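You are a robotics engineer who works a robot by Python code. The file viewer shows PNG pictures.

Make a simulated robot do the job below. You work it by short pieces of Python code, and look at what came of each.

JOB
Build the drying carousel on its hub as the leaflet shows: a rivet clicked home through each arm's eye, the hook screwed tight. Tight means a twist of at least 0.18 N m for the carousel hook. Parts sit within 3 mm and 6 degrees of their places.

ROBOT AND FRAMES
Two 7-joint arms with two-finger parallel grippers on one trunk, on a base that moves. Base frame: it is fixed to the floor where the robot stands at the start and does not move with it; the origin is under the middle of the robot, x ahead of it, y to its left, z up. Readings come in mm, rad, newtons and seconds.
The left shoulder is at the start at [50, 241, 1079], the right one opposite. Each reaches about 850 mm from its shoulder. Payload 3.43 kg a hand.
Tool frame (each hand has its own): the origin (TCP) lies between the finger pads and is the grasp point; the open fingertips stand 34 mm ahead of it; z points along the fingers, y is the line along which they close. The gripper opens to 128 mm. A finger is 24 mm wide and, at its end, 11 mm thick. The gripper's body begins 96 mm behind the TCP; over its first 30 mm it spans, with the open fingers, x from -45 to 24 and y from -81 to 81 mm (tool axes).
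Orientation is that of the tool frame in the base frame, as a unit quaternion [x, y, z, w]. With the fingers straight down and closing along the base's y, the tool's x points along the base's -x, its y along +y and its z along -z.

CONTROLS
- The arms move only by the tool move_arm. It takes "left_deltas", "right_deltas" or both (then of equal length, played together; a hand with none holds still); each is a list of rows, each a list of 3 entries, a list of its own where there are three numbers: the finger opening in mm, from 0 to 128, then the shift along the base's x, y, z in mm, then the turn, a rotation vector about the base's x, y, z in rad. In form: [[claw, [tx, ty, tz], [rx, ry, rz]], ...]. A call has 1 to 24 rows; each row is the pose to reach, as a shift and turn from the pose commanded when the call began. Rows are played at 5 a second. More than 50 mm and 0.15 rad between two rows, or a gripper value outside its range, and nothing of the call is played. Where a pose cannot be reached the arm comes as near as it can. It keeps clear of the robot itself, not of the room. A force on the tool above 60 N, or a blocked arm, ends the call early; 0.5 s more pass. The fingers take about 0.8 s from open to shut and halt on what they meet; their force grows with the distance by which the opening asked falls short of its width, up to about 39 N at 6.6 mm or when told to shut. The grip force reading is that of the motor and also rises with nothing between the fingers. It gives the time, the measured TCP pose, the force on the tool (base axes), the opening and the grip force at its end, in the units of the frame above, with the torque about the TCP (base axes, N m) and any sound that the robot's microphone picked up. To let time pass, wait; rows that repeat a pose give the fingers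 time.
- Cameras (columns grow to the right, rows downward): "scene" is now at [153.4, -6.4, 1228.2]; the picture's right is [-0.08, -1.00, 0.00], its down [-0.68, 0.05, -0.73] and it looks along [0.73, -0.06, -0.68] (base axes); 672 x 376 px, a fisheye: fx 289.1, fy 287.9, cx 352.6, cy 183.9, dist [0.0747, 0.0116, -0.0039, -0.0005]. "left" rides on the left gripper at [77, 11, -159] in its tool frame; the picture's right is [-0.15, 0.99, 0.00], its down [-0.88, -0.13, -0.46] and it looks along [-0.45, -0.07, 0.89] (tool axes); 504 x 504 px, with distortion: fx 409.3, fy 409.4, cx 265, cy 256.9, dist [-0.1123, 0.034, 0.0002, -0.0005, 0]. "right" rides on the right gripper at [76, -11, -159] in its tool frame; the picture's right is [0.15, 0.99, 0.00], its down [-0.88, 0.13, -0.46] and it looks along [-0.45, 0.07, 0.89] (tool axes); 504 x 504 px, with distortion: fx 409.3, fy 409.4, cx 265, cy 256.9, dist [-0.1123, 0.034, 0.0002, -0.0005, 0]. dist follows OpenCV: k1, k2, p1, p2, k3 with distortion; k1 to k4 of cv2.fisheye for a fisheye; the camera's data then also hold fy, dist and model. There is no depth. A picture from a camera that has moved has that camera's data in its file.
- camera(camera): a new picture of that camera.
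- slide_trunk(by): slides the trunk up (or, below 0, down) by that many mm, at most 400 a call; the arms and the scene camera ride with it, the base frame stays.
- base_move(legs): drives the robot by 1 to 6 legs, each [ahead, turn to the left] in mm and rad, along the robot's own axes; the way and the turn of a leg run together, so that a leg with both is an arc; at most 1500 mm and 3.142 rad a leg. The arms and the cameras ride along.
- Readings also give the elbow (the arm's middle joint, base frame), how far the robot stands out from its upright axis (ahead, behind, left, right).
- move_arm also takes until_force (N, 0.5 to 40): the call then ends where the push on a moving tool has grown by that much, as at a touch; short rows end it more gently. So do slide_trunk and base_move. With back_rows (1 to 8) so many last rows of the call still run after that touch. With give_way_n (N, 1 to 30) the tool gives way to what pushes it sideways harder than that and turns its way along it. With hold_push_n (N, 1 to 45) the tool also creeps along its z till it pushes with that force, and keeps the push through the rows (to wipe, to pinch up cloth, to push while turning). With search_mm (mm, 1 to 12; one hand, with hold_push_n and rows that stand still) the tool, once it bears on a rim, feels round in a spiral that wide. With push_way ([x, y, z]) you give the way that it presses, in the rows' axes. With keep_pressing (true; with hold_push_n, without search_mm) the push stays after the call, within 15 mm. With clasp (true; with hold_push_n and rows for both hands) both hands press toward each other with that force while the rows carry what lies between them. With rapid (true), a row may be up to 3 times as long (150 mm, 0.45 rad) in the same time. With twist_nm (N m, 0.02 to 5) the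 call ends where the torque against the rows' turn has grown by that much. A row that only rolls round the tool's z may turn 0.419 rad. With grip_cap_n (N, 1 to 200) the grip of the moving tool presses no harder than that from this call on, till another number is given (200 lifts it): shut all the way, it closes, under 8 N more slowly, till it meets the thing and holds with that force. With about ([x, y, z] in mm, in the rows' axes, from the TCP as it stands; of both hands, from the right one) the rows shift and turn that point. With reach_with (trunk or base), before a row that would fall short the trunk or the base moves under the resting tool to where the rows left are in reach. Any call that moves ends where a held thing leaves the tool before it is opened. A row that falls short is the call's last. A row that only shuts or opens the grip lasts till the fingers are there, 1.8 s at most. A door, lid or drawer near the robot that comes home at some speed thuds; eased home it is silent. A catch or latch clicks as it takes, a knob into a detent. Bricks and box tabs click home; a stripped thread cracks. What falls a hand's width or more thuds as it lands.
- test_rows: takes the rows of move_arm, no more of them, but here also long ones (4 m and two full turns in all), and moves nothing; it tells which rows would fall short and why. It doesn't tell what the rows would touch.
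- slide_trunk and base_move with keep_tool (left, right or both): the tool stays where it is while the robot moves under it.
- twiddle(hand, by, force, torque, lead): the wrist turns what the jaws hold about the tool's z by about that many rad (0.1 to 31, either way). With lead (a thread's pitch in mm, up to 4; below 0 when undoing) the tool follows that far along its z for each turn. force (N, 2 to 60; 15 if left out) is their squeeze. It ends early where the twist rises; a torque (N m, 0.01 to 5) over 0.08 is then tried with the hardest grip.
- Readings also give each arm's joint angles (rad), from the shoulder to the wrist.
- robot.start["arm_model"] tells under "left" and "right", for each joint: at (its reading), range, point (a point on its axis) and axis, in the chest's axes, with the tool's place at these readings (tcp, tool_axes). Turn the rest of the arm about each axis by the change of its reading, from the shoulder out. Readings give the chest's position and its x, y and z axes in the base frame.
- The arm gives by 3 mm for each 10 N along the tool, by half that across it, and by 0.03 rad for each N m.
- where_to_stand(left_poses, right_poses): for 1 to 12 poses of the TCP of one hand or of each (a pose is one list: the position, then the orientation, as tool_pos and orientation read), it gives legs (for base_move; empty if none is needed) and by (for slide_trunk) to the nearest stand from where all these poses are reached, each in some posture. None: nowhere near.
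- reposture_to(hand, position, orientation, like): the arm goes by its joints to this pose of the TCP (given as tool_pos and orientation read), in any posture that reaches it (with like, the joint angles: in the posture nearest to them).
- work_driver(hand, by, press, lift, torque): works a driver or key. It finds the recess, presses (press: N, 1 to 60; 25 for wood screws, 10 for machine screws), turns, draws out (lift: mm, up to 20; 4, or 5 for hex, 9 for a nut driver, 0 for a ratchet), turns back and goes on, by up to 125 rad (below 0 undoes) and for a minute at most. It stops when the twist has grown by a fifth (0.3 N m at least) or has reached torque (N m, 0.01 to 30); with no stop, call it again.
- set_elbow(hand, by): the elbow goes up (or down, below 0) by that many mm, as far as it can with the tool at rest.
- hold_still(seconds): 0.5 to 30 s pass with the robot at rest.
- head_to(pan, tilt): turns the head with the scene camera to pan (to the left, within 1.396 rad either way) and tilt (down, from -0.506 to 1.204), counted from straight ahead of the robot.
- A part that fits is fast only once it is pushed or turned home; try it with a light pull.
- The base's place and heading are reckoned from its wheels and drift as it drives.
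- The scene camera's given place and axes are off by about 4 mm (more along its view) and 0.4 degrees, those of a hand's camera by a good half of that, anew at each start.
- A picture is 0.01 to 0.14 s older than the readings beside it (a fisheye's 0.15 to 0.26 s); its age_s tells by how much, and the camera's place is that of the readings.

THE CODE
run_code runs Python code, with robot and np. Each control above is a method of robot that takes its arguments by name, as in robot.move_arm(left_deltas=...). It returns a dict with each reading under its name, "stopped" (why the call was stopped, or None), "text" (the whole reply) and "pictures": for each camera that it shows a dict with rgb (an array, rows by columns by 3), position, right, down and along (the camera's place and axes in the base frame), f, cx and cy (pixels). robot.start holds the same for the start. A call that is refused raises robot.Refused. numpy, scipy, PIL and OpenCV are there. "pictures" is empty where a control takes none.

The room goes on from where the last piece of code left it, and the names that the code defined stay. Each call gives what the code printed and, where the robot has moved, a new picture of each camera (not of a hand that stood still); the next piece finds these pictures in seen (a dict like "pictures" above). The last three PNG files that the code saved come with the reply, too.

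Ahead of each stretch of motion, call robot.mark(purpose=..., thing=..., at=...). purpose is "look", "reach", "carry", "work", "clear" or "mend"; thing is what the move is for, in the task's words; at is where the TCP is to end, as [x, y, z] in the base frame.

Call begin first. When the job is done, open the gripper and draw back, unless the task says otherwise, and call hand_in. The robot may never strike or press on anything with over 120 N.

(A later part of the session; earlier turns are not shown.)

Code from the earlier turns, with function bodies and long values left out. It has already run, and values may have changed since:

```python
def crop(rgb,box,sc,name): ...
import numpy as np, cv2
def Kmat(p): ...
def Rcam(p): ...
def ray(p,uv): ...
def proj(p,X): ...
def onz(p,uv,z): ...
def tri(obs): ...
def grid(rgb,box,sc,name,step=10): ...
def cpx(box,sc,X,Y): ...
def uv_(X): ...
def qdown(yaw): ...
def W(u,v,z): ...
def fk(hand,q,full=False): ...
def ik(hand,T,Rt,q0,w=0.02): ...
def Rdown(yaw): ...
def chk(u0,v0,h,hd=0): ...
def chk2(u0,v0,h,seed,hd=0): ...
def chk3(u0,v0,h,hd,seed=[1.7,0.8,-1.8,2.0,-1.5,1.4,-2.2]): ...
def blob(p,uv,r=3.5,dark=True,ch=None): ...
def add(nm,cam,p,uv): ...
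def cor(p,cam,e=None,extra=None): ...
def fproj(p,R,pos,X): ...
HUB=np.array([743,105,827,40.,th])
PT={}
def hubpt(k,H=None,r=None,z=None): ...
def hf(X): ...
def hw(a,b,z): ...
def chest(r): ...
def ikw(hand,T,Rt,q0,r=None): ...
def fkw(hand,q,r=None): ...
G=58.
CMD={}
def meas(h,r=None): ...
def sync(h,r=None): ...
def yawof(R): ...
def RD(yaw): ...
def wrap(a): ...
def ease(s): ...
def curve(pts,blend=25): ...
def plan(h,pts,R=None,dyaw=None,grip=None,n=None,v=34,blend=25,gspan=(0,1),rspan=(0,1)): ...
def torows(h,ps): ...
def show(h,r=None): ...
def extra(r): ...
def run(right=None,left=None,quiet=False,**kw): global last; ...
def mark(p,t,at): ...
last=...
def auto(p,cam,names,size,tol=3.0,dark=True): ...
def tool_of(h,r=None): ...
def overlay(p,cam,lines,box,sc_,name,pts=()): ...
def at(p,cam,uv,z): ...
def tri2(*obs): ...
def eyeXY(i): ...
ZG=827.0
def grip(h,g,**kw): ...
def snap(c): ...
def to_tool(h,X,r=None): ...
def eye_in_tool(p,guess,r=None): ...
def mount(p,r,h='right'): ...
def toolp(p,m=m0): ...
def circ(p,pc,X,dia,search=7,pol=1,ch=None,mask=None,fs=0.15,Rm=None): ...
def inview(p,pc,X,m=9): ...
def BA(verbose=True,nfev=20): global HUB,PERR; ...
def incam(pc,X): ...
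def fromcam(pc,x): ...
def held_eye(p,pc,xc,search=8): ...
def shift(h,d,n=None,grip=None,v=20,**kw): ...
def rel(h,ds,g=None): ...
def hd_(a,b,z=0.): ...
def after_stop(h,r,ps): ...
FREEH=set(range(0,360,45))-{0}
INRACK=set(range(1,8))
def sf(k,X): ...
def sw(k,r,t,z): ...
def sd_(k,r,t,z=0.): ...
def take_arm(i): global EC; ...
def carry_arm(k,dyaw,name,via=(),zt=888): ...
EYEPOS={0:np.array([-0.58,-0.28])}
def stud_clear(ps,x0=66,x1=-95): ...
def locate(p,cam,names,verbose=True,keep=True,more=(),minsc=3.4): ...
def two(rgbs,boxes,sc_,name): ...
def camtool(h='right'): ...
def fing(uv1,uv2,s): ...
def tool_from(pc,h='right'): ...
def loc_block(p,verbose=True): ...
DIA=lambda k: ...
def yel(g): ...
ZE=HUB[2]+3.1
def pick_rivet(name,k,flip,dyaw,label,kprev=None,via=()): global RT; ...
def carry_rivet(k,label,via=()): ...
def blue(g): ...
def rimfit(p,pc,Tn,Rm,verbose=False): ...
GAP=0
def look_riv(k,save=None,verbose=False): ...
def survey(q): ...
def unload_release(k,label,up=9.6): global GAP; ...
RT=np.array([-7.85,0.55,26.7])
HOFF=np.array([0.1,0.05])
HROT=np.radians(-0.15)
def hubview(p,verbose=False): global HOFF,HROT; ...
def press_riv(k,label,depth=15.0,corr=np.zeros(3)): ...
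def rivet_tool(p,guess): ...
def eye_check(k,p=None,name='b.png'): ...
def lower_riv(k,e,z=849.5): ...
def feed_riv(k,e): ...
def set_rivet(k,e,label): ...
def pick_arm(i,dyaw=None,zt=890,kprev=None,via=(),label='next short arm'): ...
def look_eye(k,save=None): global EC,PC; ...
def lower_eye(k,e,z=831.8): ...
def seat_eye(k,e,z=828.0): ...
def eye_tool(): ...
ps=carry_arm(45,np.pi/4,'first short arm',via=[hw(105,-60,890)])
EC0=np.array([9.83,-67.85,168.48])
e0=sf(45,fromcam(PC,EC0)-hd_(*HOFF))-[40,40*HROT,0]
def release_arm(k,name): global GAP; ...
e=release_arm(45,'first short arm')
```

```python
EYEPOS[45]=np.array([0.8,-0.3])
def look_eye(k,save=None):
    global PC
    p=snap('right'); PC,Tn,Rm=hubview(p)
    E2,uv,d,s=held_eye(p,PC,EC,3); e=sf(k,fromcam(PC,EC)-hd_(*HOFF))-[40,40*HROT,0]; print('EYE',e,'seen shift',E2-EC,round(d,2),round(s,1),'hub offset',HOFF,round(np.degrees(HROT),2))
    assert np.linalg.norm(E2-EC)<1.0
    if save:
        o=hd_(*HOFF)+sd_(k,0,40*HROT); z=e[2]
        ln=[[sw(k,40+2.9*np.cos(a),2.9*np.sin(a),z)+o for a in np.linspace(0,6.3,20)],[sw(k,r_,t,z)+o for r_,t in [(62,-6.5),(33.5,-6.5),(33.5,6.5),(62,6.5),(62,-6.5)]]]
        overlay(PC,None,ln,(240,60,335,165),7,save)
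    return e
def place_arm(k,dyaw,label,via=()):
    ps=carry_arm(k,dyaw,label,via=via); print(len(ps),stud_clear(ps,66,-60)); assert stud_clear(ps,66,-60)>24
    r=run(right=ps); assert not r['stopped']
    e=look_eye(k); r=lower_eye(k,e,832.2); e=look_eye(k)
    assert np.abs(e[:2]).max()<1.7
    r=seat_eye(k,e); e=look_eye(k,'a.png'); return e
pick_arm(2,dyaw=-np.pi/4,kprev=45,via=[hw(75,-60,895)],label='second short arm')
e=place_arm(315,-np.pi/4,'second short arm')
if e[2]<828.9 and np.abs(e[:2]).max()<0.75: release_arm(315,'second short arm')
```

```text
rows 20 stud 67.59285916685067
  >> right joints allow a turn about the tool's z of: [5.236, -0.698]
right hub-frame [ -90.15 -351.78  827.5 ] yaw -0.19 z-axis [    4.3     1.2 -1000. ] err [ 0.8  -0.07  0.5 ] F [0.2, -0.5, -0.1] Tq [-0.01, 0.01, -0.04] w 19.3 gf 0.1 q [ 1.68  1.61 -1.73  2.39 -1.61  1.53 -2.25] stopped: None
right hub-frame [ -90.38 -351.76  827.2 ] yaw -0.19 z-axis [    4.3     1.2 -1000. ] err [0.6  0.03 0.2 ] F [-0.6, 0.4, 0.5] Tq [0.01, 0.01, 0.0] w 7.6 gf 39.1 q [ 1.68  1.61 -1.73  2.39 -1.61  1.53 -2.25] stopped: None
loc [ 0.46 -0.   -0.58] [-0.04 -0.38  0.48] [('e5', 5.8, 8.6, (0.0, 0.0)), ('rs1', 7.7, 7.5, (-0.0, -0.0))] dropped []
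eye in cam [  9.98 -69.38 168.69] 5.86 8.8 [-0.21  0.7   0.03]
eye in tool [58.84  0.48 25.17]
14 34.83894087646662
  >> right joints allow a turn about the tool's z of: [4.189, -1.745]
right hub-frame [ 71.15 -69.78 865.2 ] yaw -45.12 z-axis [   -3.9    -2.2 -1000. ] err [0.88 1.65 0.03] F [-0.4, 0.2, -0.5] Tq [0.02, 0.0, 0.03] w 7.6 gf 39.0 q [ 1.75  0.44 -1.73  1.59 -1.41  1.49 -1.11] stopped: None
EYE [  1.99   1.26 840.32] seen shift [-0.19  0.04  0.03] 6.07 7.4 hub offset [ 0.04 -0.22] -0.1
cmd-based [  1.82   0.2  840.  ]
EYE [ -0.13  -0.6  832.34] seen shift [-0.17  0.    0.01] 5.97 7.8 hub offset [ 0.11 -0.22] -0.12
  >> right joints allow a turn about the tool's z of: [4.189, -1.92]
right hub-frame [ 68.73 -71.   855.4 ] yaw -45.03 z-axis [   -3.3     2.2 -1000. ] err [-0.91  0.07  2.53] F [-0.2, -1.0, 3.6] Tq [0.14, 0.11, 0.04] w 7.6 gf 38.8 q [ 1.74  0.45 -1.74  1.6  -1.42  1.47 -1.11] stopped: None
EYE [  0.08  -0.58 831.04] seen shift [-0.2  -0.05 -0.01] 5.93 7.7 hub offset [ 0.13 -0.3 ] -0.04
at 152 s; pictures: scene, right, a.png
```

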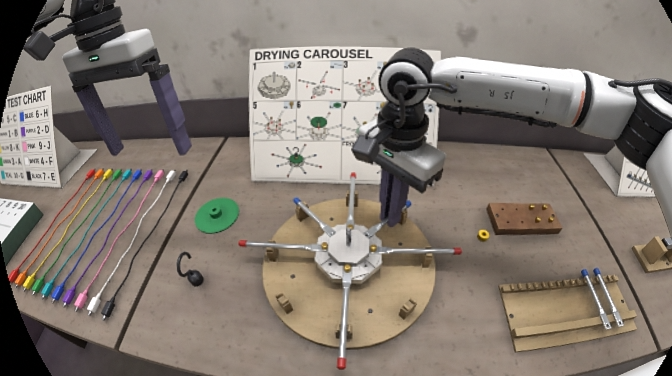

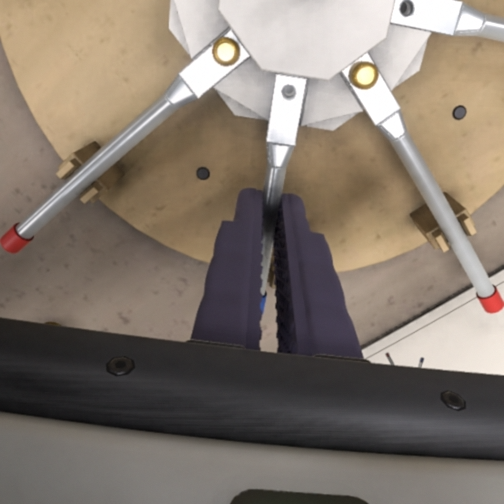

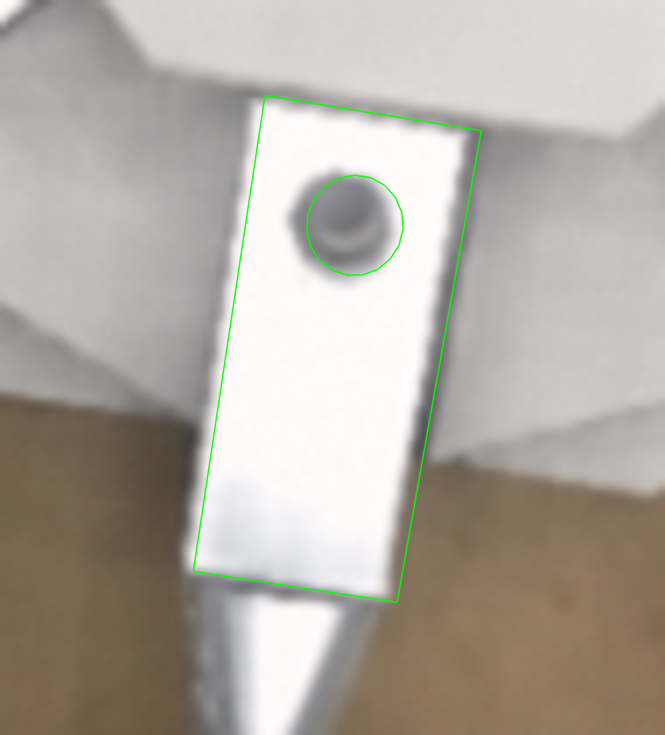

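```python
def slide_in(k,t):
    ps=rel('right',[sd_(k,0,t*0.6,1.6),sd_(k,0,t,1.2),sd_(k,0,t,0.2),sd_(k,0,t,-0.2)])
    r=run(right=ps); return look_eye(k,'a.png')
e=slide_in(315,0.7)
if e[2]<828.9 and np.abs(e[:2]).max()<0.75: release_arm(315,'second short arm')
```

```text
>> right joints allow a turn about the tool's z of: [4.189, -1.92]
right hub-frame [ 70.99 -70.71 853.  ] yaw -45.02 z-axis [   -1.1    -1.7 -1000. ] err [ 0.64 -0.79  0.33] F [1.5, 0.2, 0.2] Tq [0.02, -0.03, 0.01] w 7.6 gf 38.6 q [ 1.73  0.44 -1.74  1.6  -1.43  1.47 -1.1 ] stopped: None
EYE [  0.48   0.19 828.11] seen shift [-0.22 -0.07 -0.02] 5.91 7.8 hub offset [ 0.07 -0.2 ] 0.02
eye after release [  0.53  -0.06 827.56] 5.94 7.6
at 154 s; pictures: scene, right, a.png, rel.png
```

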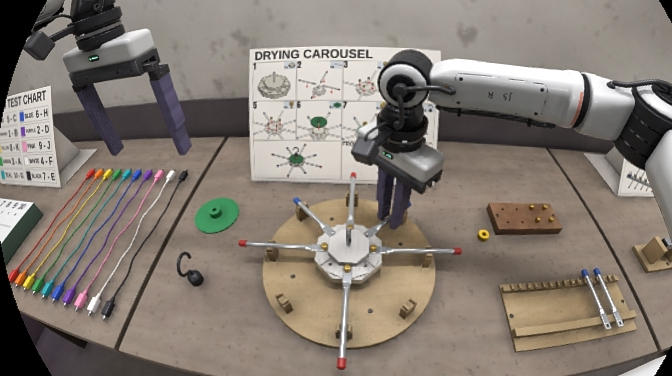

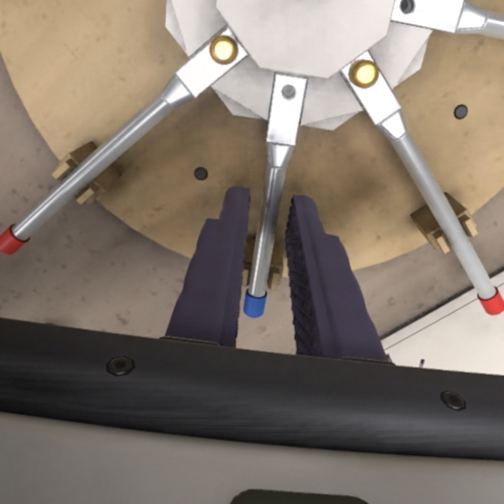

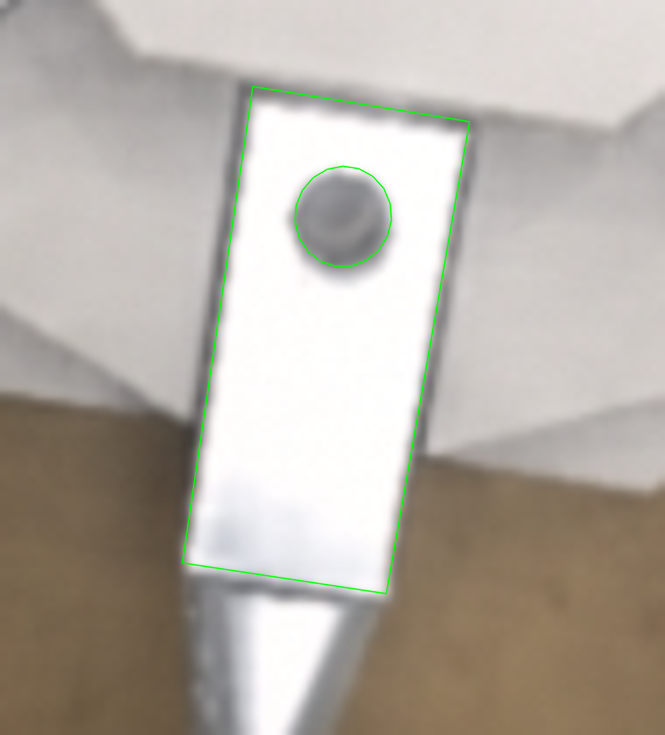

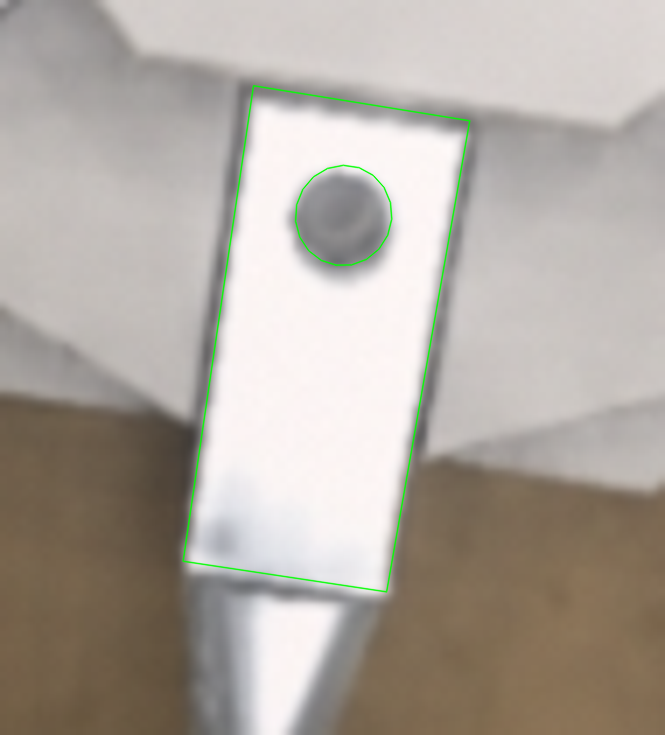

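```python
PT['rs2']=hw(hf(PT['rs1'])[0],-800-hf(PT['rs1'])[1],PT['rs1'][2]); print(hf(PT['rs2']),hf(PT['e0']),hf(PT['e7']))
def take_arm(i):
    global EC
    grip('right',0,quiet=True); show('right')
    INRACK.discard(i)
    p=snap('right'); pc=locate(p,'right',['e%d'%j for j in INRACK]+['rs2'],keep=False)
    EC,uv,d,s=held_eye(p,pc,incam(pc,PT['e%d'%i])); print('eye in cam',EC,round(d,2),round(s,1),hf(fromcam(pc,EC))-hf(PT['e%d'%i]))
pick_arm(6,dyaw=np.pi/4,kprev=315,label='third short arm')
e=place_arm(225,-0.75*np.pi,'third short arm')
if e[2]<828.9 and np.abs(e[:2]).max()<0.75: release_arm(225,'third short arm')
```

```text
[-104.04 -528.06  786.22] [-149.16 -288.02  802.09] [-148.71 -511.98  802.09]
rows 19 stud 86.12063660069309
  >> right joints allow a turn about the tool's z of: [5.76, -0.175]
right hub-frame [ -91.26 -479.25  827.8 ] yaw -0.05 z-axis [   -1.6     2.4 -1000. ] err [-0.23  0.92  0.8 ] F [0.0, -0.5, 0.9] Tq [-0.02, -0.02, -0.03] w 19.3 gf 0.0 q [ 1.84  1.88 -1.82  2.14 -1.64  1.62 -2.76] stopped: None
right hub-frame [ -91.26 -479.25  827.8 ] yaw -0.05 z-axis [    0.     0. -1000.] err [-0.23  0.92  0.8 ] F [0.3, 0.3, 0.3] Tq [0.0, 0.0, -0.01] w 7.4 gf 39.0 q [ 1.84  1.88 -1.82  2.14 -1.64  1.62 -2.76] stopped: None
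loc [ 0.34  0.22 -1.02] [ 1.45  0.58 -4.96] [('e5', 5.8, 7.9, (0.0, 0.1)), ('rs2', 7.7, 6.5, (0.0, -0.1))] dropped []
eye in cam [  9.89 -69.18 169.69] 5.77 8.4 [-0.11  0.91  0.05]
eye in tool [58.19  0.48 25.96]
21 34.19167187064698
  >> right joints allow a turn about the tool's z of: [2.793, -3.84]
right hub-frame [-71.54 -70.87 867.9 ] yaw -134.86 z-axis [   -3.5    -2.7 -1000. ] err [-0.47 -0.2   1.94] F [0.3, 0.4, -0.5] Tq [0.02, -0.05, 0.01] w 7.4 gf 39.0 q [ 1.85  0.5  -1.76  2.12 -1.38  1.41  0.91] stopped: None
EYE [  1.78  -0.75 841.8 ] seen shift [-0.2   0.08  0.04] 5.95 7.9 hub offset [ 0.14 -0.26] 0.0
cmd-based [  1.92  -0.29 840.  ]
EYE [  0.29   0.49 832.76] seen shift [-0.17  0.07  0.04] 5.74 8.2 hub offset [ 0.21 -0.23] -0.01
  >> right joints allow a turn about the tool's z of: [2.094, -3.84]
right hub-frame [-71.51 -69.89 854.5 ] yaw -134.72 z-axis [   -3.5    -2.8 -1000. ] err [-1.85  0.16  2.  ] F [0.1, -0.1, -0.9] Tq [0.01, 0.01, -0.01] w 7.4 gf 38.5 q [ 1.83  0.5  -1.78  2.12 -1.42  1.39  0.91] stopped: None
EYE [  1.11  -0.24 827.92] seen shift [-0.15  0.1   0.05] 5.92 7.9 hub offset [ 0.11 -0.21] -0.18
at 165 s; pictures: scene, right, a.png
```

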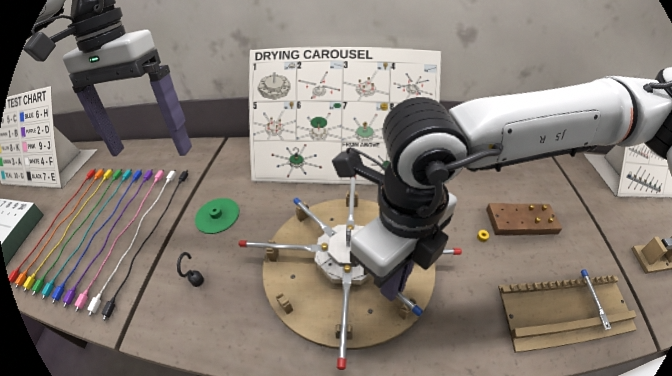

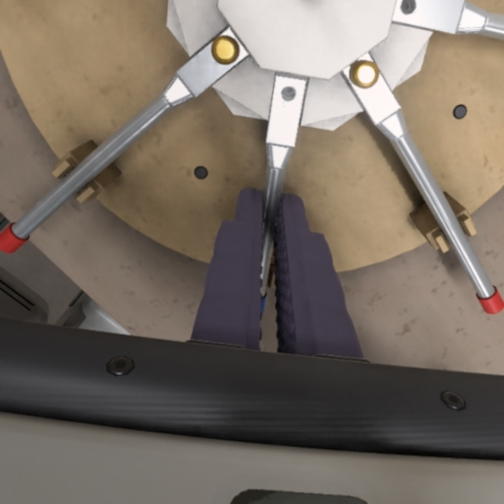

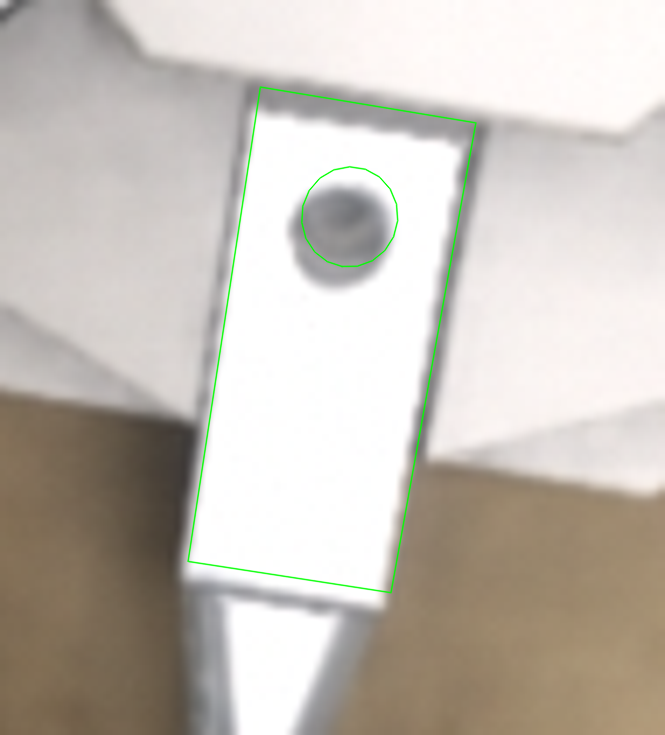

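```python
r=run(right=rel('right',[sd_(225,-1.0,0.2,0)]*2),quiet=True); e=look_eye(225,'a.png')
if e[2]<828.9 and np.abs(e[:2]).max()<0.75: release_arm(225,'third short arm')
```

```text
EYE [ -0.58   0.43 827.85] seen shift [-0.15  0.04  0.03] 5.98 7.9 hub offset [ 0.05 -0.19] -0.14
eye after release [ -0.59   0.27 827.56] 5.88 7.9
at 167 s; pictures: scene, right, a.png, rel.png
```

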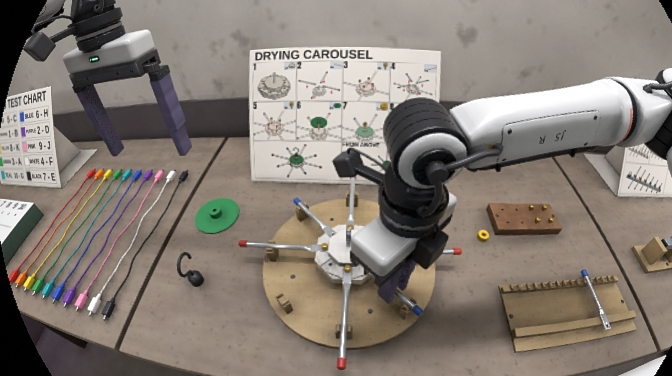

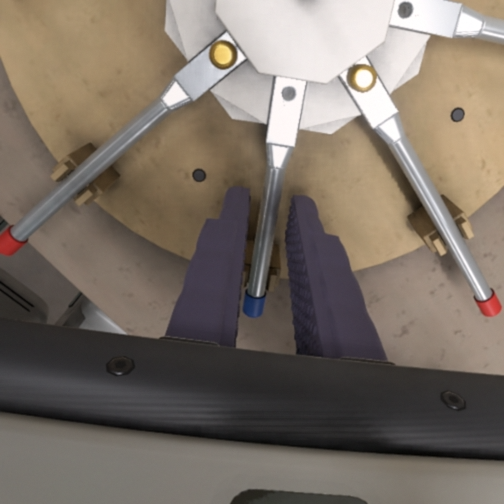

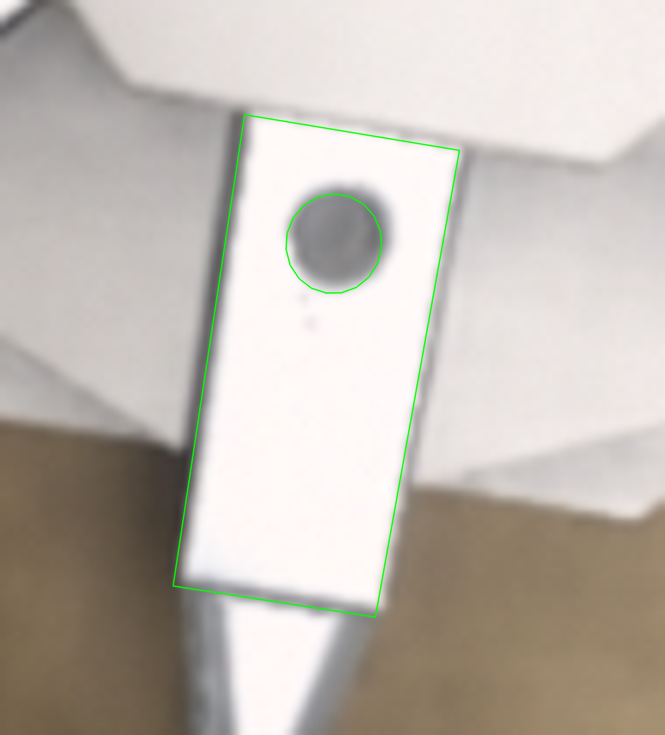

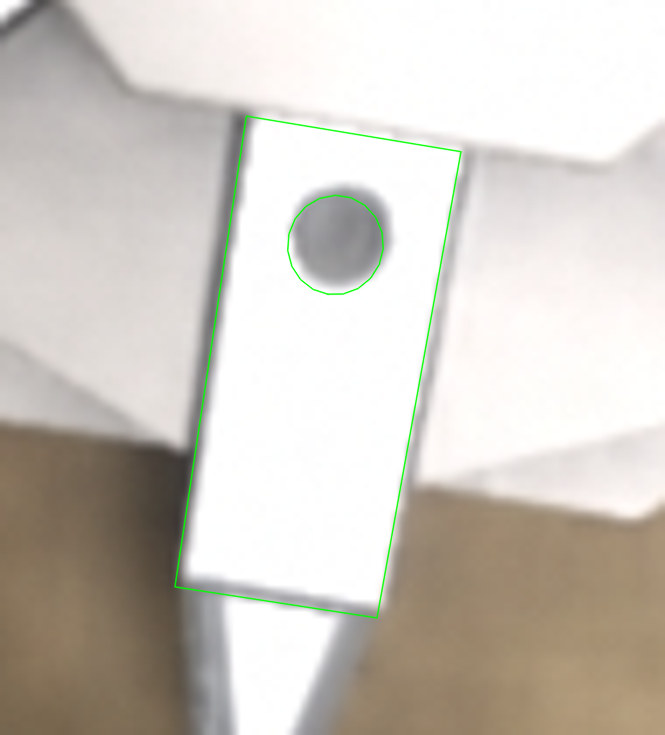

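```python
pick_arm(5,dyaw=0.75*np.pi,kprev=225,label='fourth short arm')
e=place_arm(135,-1.25*np.pi,'fourth short arm',via=[hw(-120,-40,890),hw(-110,45,890)])
if e[2]<828.9 and np.abs(e[:2]).max()<0.75: release_arm(135,'fourth short arm')
```

```text
rows 22 stud 84.23897988342178
  >> right joints allow a turn about the tool's z of: [5.585, -0.349]
right hub-frame [ -90.33 -446.81  827.4 ] yaw 0.06 z-axis [   -1.6     2.4 -1000. ] err [0.77 0.92 0.4 ] F [0.1, -0.8, -0.1] Tq [0.01, -0.02, 0.04] w 19.4 gf 0.0 q [ 1.78  1.83 -1.77  2.22 -1.61  1.6  -2.64] stopped: None
right hub-frame [ -90.5  -446.66  827.2 ] yaw 0.06 z-axis [   -1.6     2.4 -1000. ] err [0.67 1.12 0.2 ] F [0.2, -0.9, -0.1] Tq [0.01, -0.01, 0.0] w 7.5 gf 39.5 q [ 1.78  1.83 -1.77  2.22 -1.61  1.6  -2.64] stopped: None
loc [0.72 0.01 0.1 ] [-0.06 -1.05  0.44] [('rs2', 7.8, 6.4, (0.0, 0.0))] dropped []
eye in cam [  9.81 -68.97 169.39] 5.88 8.2 [-0.76  0.25 -0.05]
eye in tool [58.13  0.41 25.6 ]
33 34.12887064495077
  >> right joints allow a turn about the tool's z of: [2.793, -3.491]
  >> right joints allow a turn about the tool's z of: [0.873, -5.411]
right hub-frame [-71.07  73.01 865.6 ] yaw 135.13 z-axis [   -0.6     2.8 -1000. ] err [0.22 1.98 0.  ] F [-0.7, -0.4, -0.5] Tq [0.01, -0.03, 0.0] w 7.5 gf 39.3 q [ 1.94  0.01 -1.84  1.7  -1.22  1.28  2.49] stopped: None
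EYE [  2.58  -1.23 839.7 ] seen shift [-0.07 -0.11 -0.04] 6.1 8.5 hub offset [-0.04 -0.37] 0.03
cmd-based [  2.24  -0.31 840.  ]
EYE [ -0.15  -0.2  833.39] seen shift [-0.06 -0.11 -0.04] 6.02 8.6 hub offset [ 0.02 -0.28] 0.08
  >> right joints allow a turn about the tool's z of: [0.524, -5.411]
right hub-frame [-68.74  68.45 852.6 ] yaw 135.13 z-axis [   -0.6     2.8 -1000. ] err [ 0.66 -0.83  0.04] F [0.8, 0.1, 0.1] Tq [0.0, 0.03, -0.02] w 7.5 gf 38.7 q [ 1.92  0.02 -1.86  1.71 -1.24  1.25  2.49] stopped: None
EYE [ -0.6    0.18 827.25] seen shift [-0.1  -0.15 -0.05] 6.09 8.7 hub offset [ 0.02 -0.51] 0.11
eye after release [ -0.77   0.04 827.56] 6.1 8.9
at 183 s; pictures: scene, right, a.png, rel.png
```

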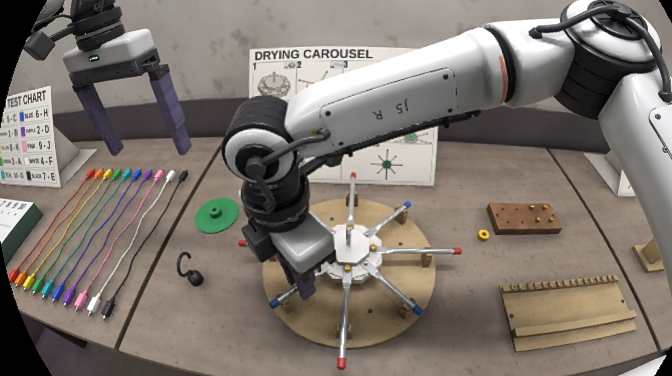

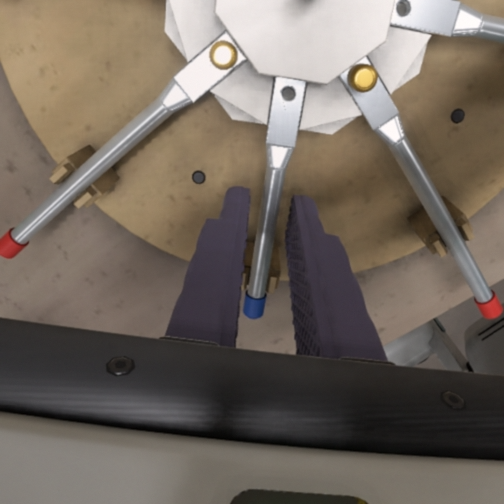

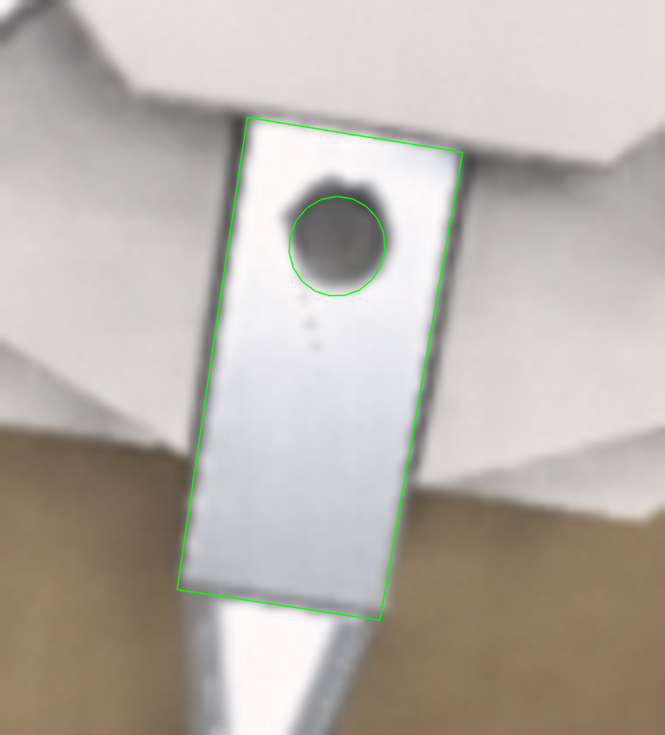

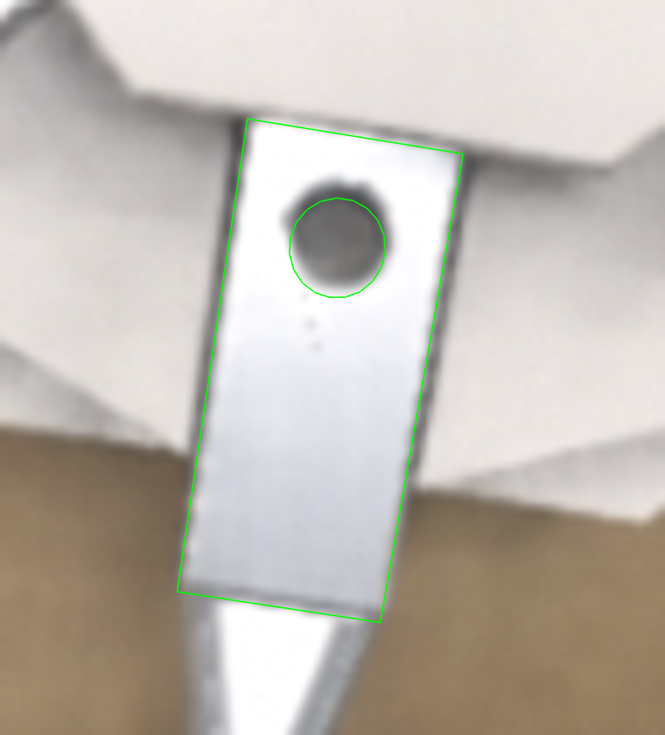

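```python
def carry_rivet(k,label,via=(),dyaw=None):
    T0,R0_,_=CMD['right']; R=RD(HUB[4]+np.radians(k)); Tg=sw(k,40.6,0,856)+hd_(*HOFF)-R.apply(RT)
    mark('carry',label,Tg-[0,0,15])
    ps=rel('right',[[0,0,6],[0,0,16],[0,0,30]]); sv=CMD['right']; CMD['right']=[ps[-1][1],R0_,0]
    ps+=plan('right',[np.r_[T0[:2],905]]+list(via)+[np.r_[(Tg+sd_(k,8,0))[:2],905],Tg+[0,0,7]],R=R,dyaw=dyaw,blend=35,rspan=(0,0.85))+[(0,Tg+[0,0,2],R),(0,Tg,R)]; CMD['right']=sv
    print('rows',len(ps),'stud',stud_clear(ps,12,-12)); assert stud_clear(ps,12,-12)>28
    r=run(right=ps); assert not r['stopped']
def lower_riv(k,e,z=849.5):
    T,R,_=CMD['right']; ecmd=sf(k,T+R.apply(RT)-hd_(*HOFF))-[40,40*HROT,0]; m=0.5*(e+ecmd); a=0.5*EYEPOS[k]; print('cmd-based',ecmd,'aim',a)
    d=sd_(k,a[0]-m[0],a[1]-m[1]); dz=z-m[2]
    return run(right=rel('right',[d+[0,0,dz*0.4],d+[0,0,dz*0.85],d+[0,0,dz]]),quiet=True)
def feed_riv(k,e):
    a=0.5*EYEPOS[k]; d=sd_(k,a[0]-e[0],a[1]-e[1])*0.6; dz=837.5-e[2]
    ps=rel('right',[d+[0,0,dz*s] for s in (0.06,0.2,0.4,0.6,0.8,1.0)])
    r=run(right=ps,until_force=5); after_stop('right',r,ps); return r
pick_rivet('r2',180,False,np.pi/4,'fifth rivet',kprev=135,via=[hw(-75,-20,900),hw(-30,-110,900)])
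carry_rivet(135,'fifth rivet',via=[hw(-50,-80,905),hw(-68,0,905)],dyaw=-np.pi/4)
e=look_riv(135); print(RT); eye_check(135)
```

```text
rows 20 stud 65.02803610514775
  >> right joints allow a turn about the tool's z of: [2.443, -3.491]
right hub-frame [  79.94 -386.19  838.9 ] yaw 179.70 z-axis [   -2.4    -1.6 -1000. ] err [-0.84  0.43 -0.2 ] F [-0.6, -0.2, -0.1] Tq [0.01, -0.01, 0.02] w 19.3 gf 0.1 q [ 1.9   1.19 -1.99  1.68 -1.46  1.45  0.58] stopped: None
rivet in tool [ 6.7   0.68 26.59]
rivet top seen [ 6.58  0.45 26.59] 7.7 3.0
right hub-frame [  79.76 -386.27  838.7 ] yaw 179.70 z-axis [   -2.4    -1.6 -1000. ] err [-1.04  0.43 -0.4 ] F [0.2, -0.4, 0.1] Tq [-0.01, 0.0, 0.01] w 9.3 gf 39.7 q [ 1.9   1.19 -1.99  1.68 -1.46  1.45  0.58] stopped: None
rivet top seen [ 6.6   0.57 26.59] 7.66 3.7
rows 20 stud 34.88905080856549
  >> right joints allow a turn about the tool's z of: [1.222, -5.411]
right hub-frame [-33.17  31.79 884.6 ] yaw 134.97 z-axis [    1.7    -1.1 -1000. ] err [-0.77 -1.36  2.01] F [-0.4, -0.2, -0.6] Tq [-0.03, 0.01, -0.01] w 9.3 gf 38.9 q [ 1.96  0.15 -1.84  1.72 -1.21  1.33  2.37] stopped: None
RIVET top [ -0.55   0.71 858.41] tilt [ 0.94 -3.35] hub offset [ 0.27 -0.38] 0.16
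[ 6.65  0.6  26.59]
at 192 s; pictures: scene, right, g.png, b.png
```

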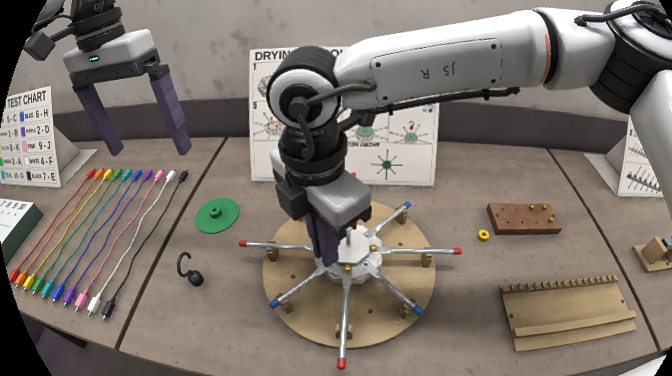

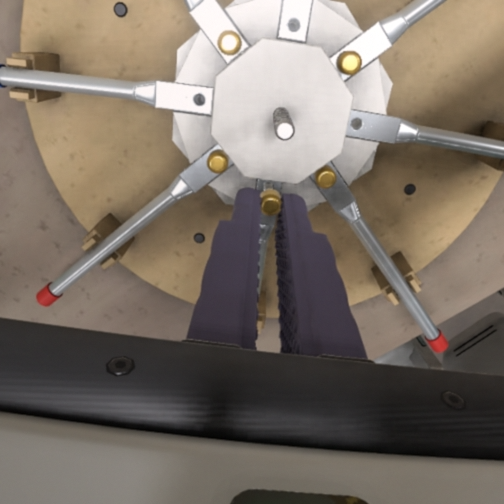

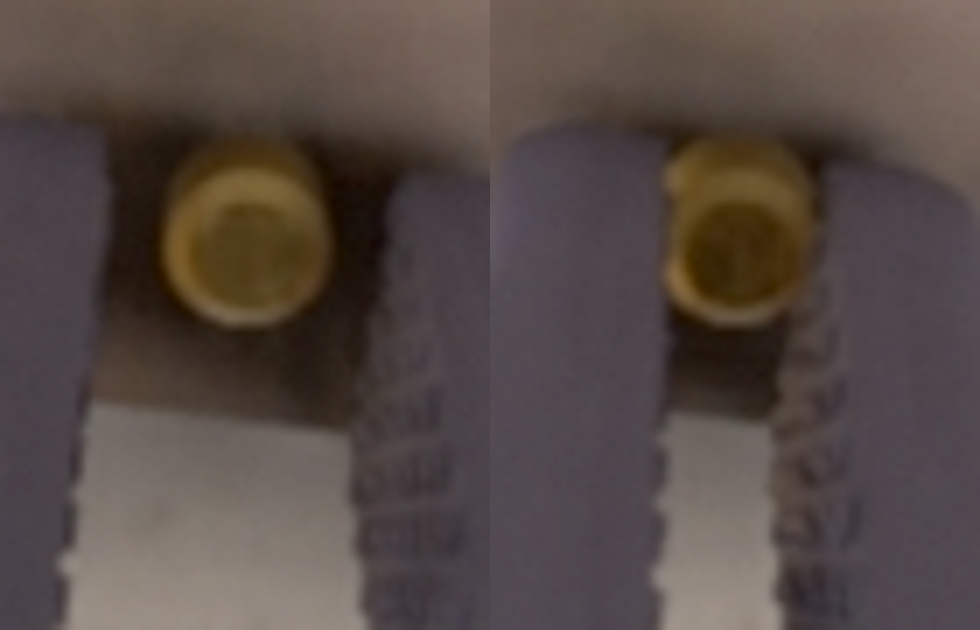

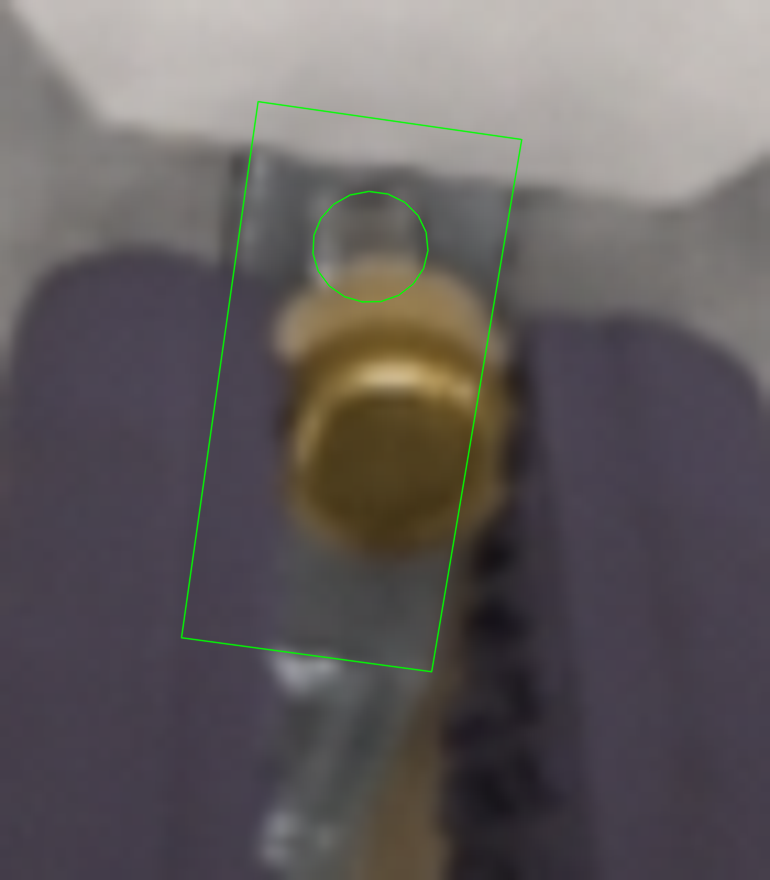

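```python
set_rivet(135,e,'fifth rivet')
```

```text
cmd-based [  0.69   0.15 856.  ] aim [-0.38  0.02]
RIVET top [ -0.15  -0.47 849.17] tilt [ 1.6  -1.99] hub offset [ 0.13 -0.54] 0.03
  >> right joints allow a turn about the tool's z of: [1.222, -5.411]
  >> stopped in row 6 (right hand): the force on the tool changed by as much as was asked; the commanded pose now lies on the row's line, as far along as the tool got
right hub-frame [-33.78  33.26 868.2 ] yaw 134.98 z-axis [   -1.1    -1.7 -1000. ] err [-1.1   0.75  4.99] F [0.1, 1.5, -0.7] Tq [0.01, 0.01, -0.01] w 9.3 gf 39.1 q [ 1.93  0.14 -1.86  1.72 -1.24  1.3   2.38] stopped: stopped in row 6 (right hand): the force on the tool changed by as much as was asked; the commanded pose now lies on the row's line, as far along as the tool got
RIVET top [  0.43   0.25 841.83] tilt [-0.71 -2.31] hub offset [ 0.35 -0.28] -0.02
  >> right joints allow a turn about the tool's z of: [1.047, -5.411]
  >> heard: snap
right hub-frame [-34.45  34.61 862.9 ] yaw 134.98 z-axis [    6.7     2.8 -1000. ] err [-0.6   2.25  9.7 ] F [-1.8, 2.1, 15.5] Tq [-0.01, 0.04, -0.03] w 9.3 gf 38.7 q [ 1.92  0.14 -1.87  1.72 -1.26  1.28  2.38] stopped: None
RIVET top [  0.62   0.14 835.22] tilt [5.35 1.25] hub offset [0.08 0.36] -0.5
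snap True
  >> right joints allow a turn about the tool's z of: [1.047, -5.411]
right hub-frame [-32.2   33.38 863.6 ] yaw 134.98 z-axis [    0.6    -2.8 -1000. ] err [0.4  0.25 0.3 ] F [0.0, 0.4, -2.2] Tq [0.02, 0.0, 0.0] w 9.3 gf 39.5 q [ 1.92  0.14 -1.87  1.72 -1.25  1.29  2.38] stopped: None
loc [-0.05  0.4   0.06] [ 0.68  0.15 -0.35] [('sA', 7.5, 6.1, (-0.0, 0.0))] dropped []
rim n 37 sides [0, 45, 90, 180, 225, 270] off [ 0.71 -0.34] rot -0.06 deg apo 53.82 mad 0.03
eye 45 [ 0.27 -0.13] 5.9 9.0; eye 225 [ 0.03 -0.14] 5.7 6.8; eye 315 [-0.2  -0.24] 5.7 7.1; stud [  0.36  -0.24 882.  ] 8.8
at 198 s; pictures: scene, right, a.png
```

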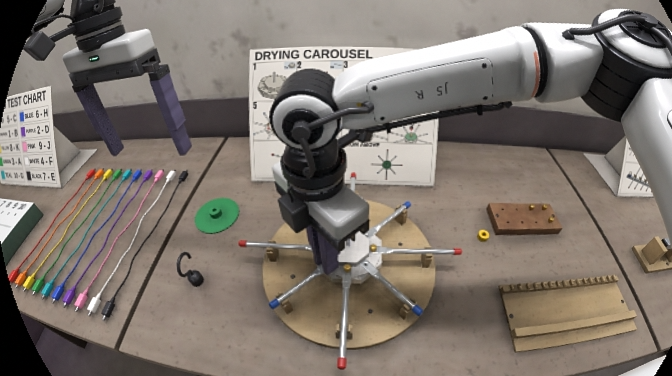

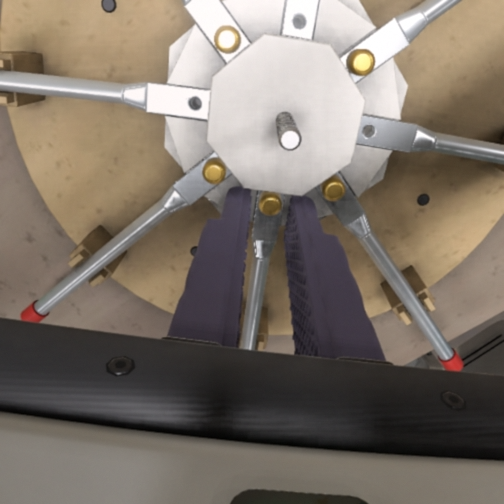

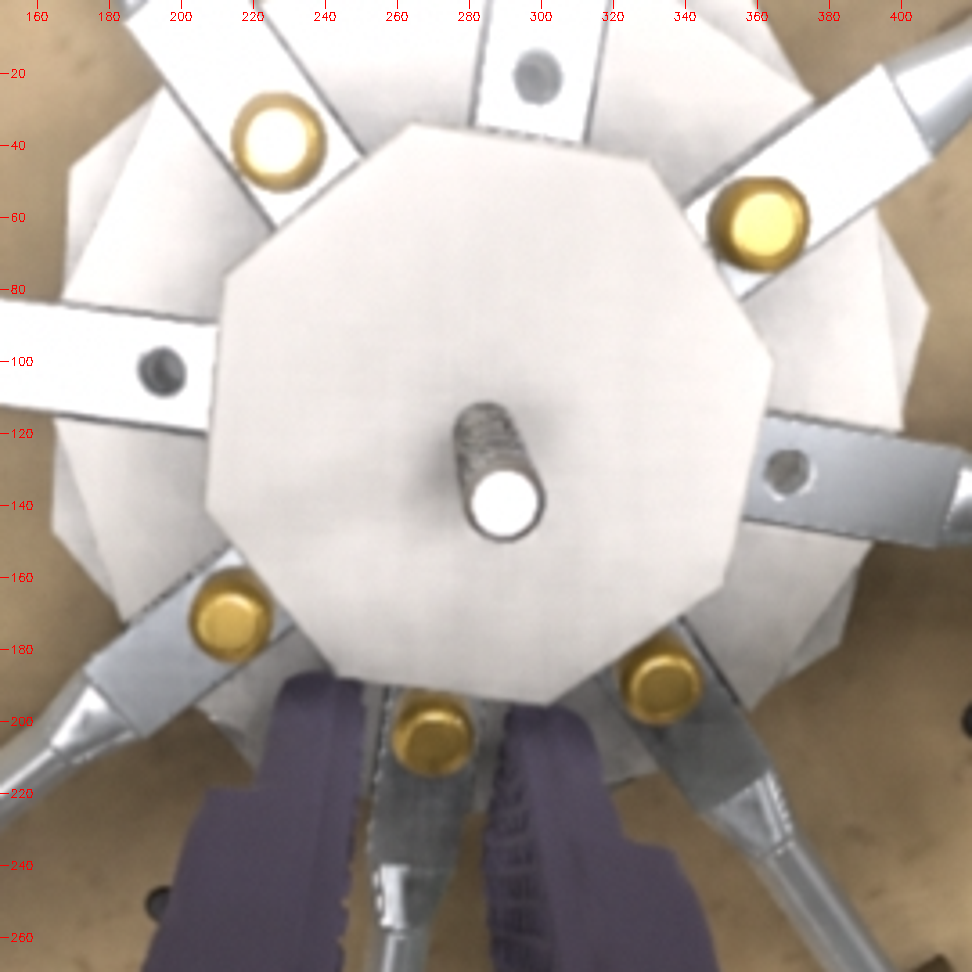

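```python
pick_rivet('r3',180,False,np.pi/4,'sixth rivet',kprev=135,via=[hw(-65,-20,900),hw(-30,-110,900)])
carry_rivet(225,'sixth rivet',via=[hw(-15,-130,905)],dyaw=np.pi/4)
e=look_riv(225); print(RT); eye_check(225)
assert np.hypot(e[0],e[1])<2.5 and 5.3<RT[0]<8.6
set_rivet(225,e,'sixth rivet')
```

```text
rows 20 stud 33.19776271312251
  >> right joints allow a turn about the tool's z of: [2.443, -3.491]
right hub-frame [  81.23 -421.38  838.6 ] yaw -179.94 z-axis [    0.    -0. -1000.] err [-0.22 -1.1  -0.5 ] F [0.0, 0.0, 0.5] Tq [0.01, 0.03, 0.01] w 18.4 gf 0.1 q [ 1.87  1.25 -1.95  1.62 -1.48  1.47  0.47] stopped: None
rivet in tool [ 5.81  0.11 25.9 ]
rivet top seen [ 5.38 -0.24 25.9 ] 7.51 3.2
  >> right joints allow a turn about the tool's z of: [2.443, -3.491]
right hub-frame [  78.77 -421.97  839.5 ] yaw 179.95 z-axis [    0.    -0. -1000.] err [-1.77 -1.5  -0.5 ] F [-0.4, -0.9, -0.3] Tq [-0.03, 0.01, -0.04] w 18.4 gf 0.0 q [ 1.87  1.26 -1.95  1.63 -1.48  1.48  0.48] stopped: None
rivet in tool [ 7.95 -0.19 26.95]
right hub-frame [  78.86 -421.4   839.6 ] yaw -179.94 z-axis [    2.     -0.4 -1000. ] err [-1.47 -1.   -0.4 ] F [0.6, -0.2, 0.5] Tq [-0.02, -0.03, -0.02] w 9.5 gf 38.9 q [ 1.87  1.26 -1.94  1.64 -1.48  1.48  0.48] stopped: None
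rivet top seen [ 7.56  0.5  26.95] 7.58 3.9
rows 18 stud 36.09237691028901
  >> right joints allow a turn about the tool's z of: [2.793, -3.84]
right hub-frame [-33.04 -35.29 881.9 ] yaw -135.08 z-axis [   -0.8     3.9 -1000. ] err [ 0.35 -1.42 -1.05] F [0.0, -0.3, 0.2] Tq [-0.02, 0.0, 0.01] w 9.5 gf 39.7 q [ 1.92  0.39 -1.8   1.91 -1.29  1.38  0.79] stopped: None
RIVET top [  0.92   1.31 855.51] tilt [-0.97  2.86] hub offset [ 0.83 -0.13] -0.1
[ 7.76  0.6  26.95]
cmd-based [  0.84   0.15 856.  ] aim [ 0.01 -0.07]
RIVET top [  0.27   0.03 849.51] tilt [-0.92  6.18] hub offset [ 0.85 -0.31] -0.06
  >> right joints allow a turn about the tool's z of: [2.793, -3.84]
  >> stopped in row 6 (right hand): the force on the tool changed by as much as was asked; the commanded pose now lies on the row's line, as far along as the tool got
right hub-frame [-34.43 -34.03 868.4 ] yaw -135.08 z-axis [   -0.8     3.9 -1000. ] err [-1.07 -0.91  3.72] F [0.4, -0.2, -1.3] Tq [-0.02, -0.05, -0.02] w 9.5 gf 38.7 q [ 1.89  0.38 -1.82  1.91 -1.32  1.36  0.8 ] stopped: stopped in row 6 (right hand): the force on the tool changed by as much as was asked; the commanded pose now lies on the row's line, as far along as the tool got
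RIVET top [ -0.16   0.65 842.53] tilt [-0.16  2.69] hub offset [ 0.27 -0.2 ] -0.4
  >> right joints allow a turn about the tool's z of: [2.793, -3.84]
  >> heard: snap
right hub-frame [-34.9  -33.14 863.3 ] yaw -135.08 z-axis [    5.5     3.1 -1000. ] err [-0.57  0.09  9.9 ] F [-1.7, -1.7, 15.1] Tq [-0.04, -0.03, -0.03] w 9.5 gf 38.5 q [ 1.88  0.38 -1.82  1.92 -1.34  1.35  0.81] stopped: None
RIVET top [ -0.05   0.24 836.48] tilt [3.45 4.9 ] hub offset [ 0.32 -0.02] -0.87
snap True
  >> right joints allow a turn about the tool's z of: [2.793, -3.84]
right hub-frame [-34.13 -32.39 865.7 ] yaw -134.97 z-axis [   -0.8     3.9 -1000. ] err [-0.17  0.49  2.  ] F [1.7, -0.1, -3.3] Tq [-0.05, 0.01, -0.01] w 9.5 gf 39.1 q [ 1.88  0.38 -1.82  1.91 -1.33  1.35  0.81] stopped: None
loc [-0.18  0.37 -0.18] [ 0.79  0.28 -0.22] [('sD', 7.7, 7.6, (-0.0, -0.0))] dropped []
rim n 38 sides [0, 90, 135, 180, 270, 315] off [0.27 0.37] rot -0.66 deg apo 54.13 mad 0.03
eye 45 [ 0.36 -0.27] 6.0 7.2; eye 315 [ 0.56 -0.01] 6.1 7.8; stud [  0.21   0.23 882.  ] 8.8
at 214 s; pictures: scene, right, g.png, b.png, a.png
```

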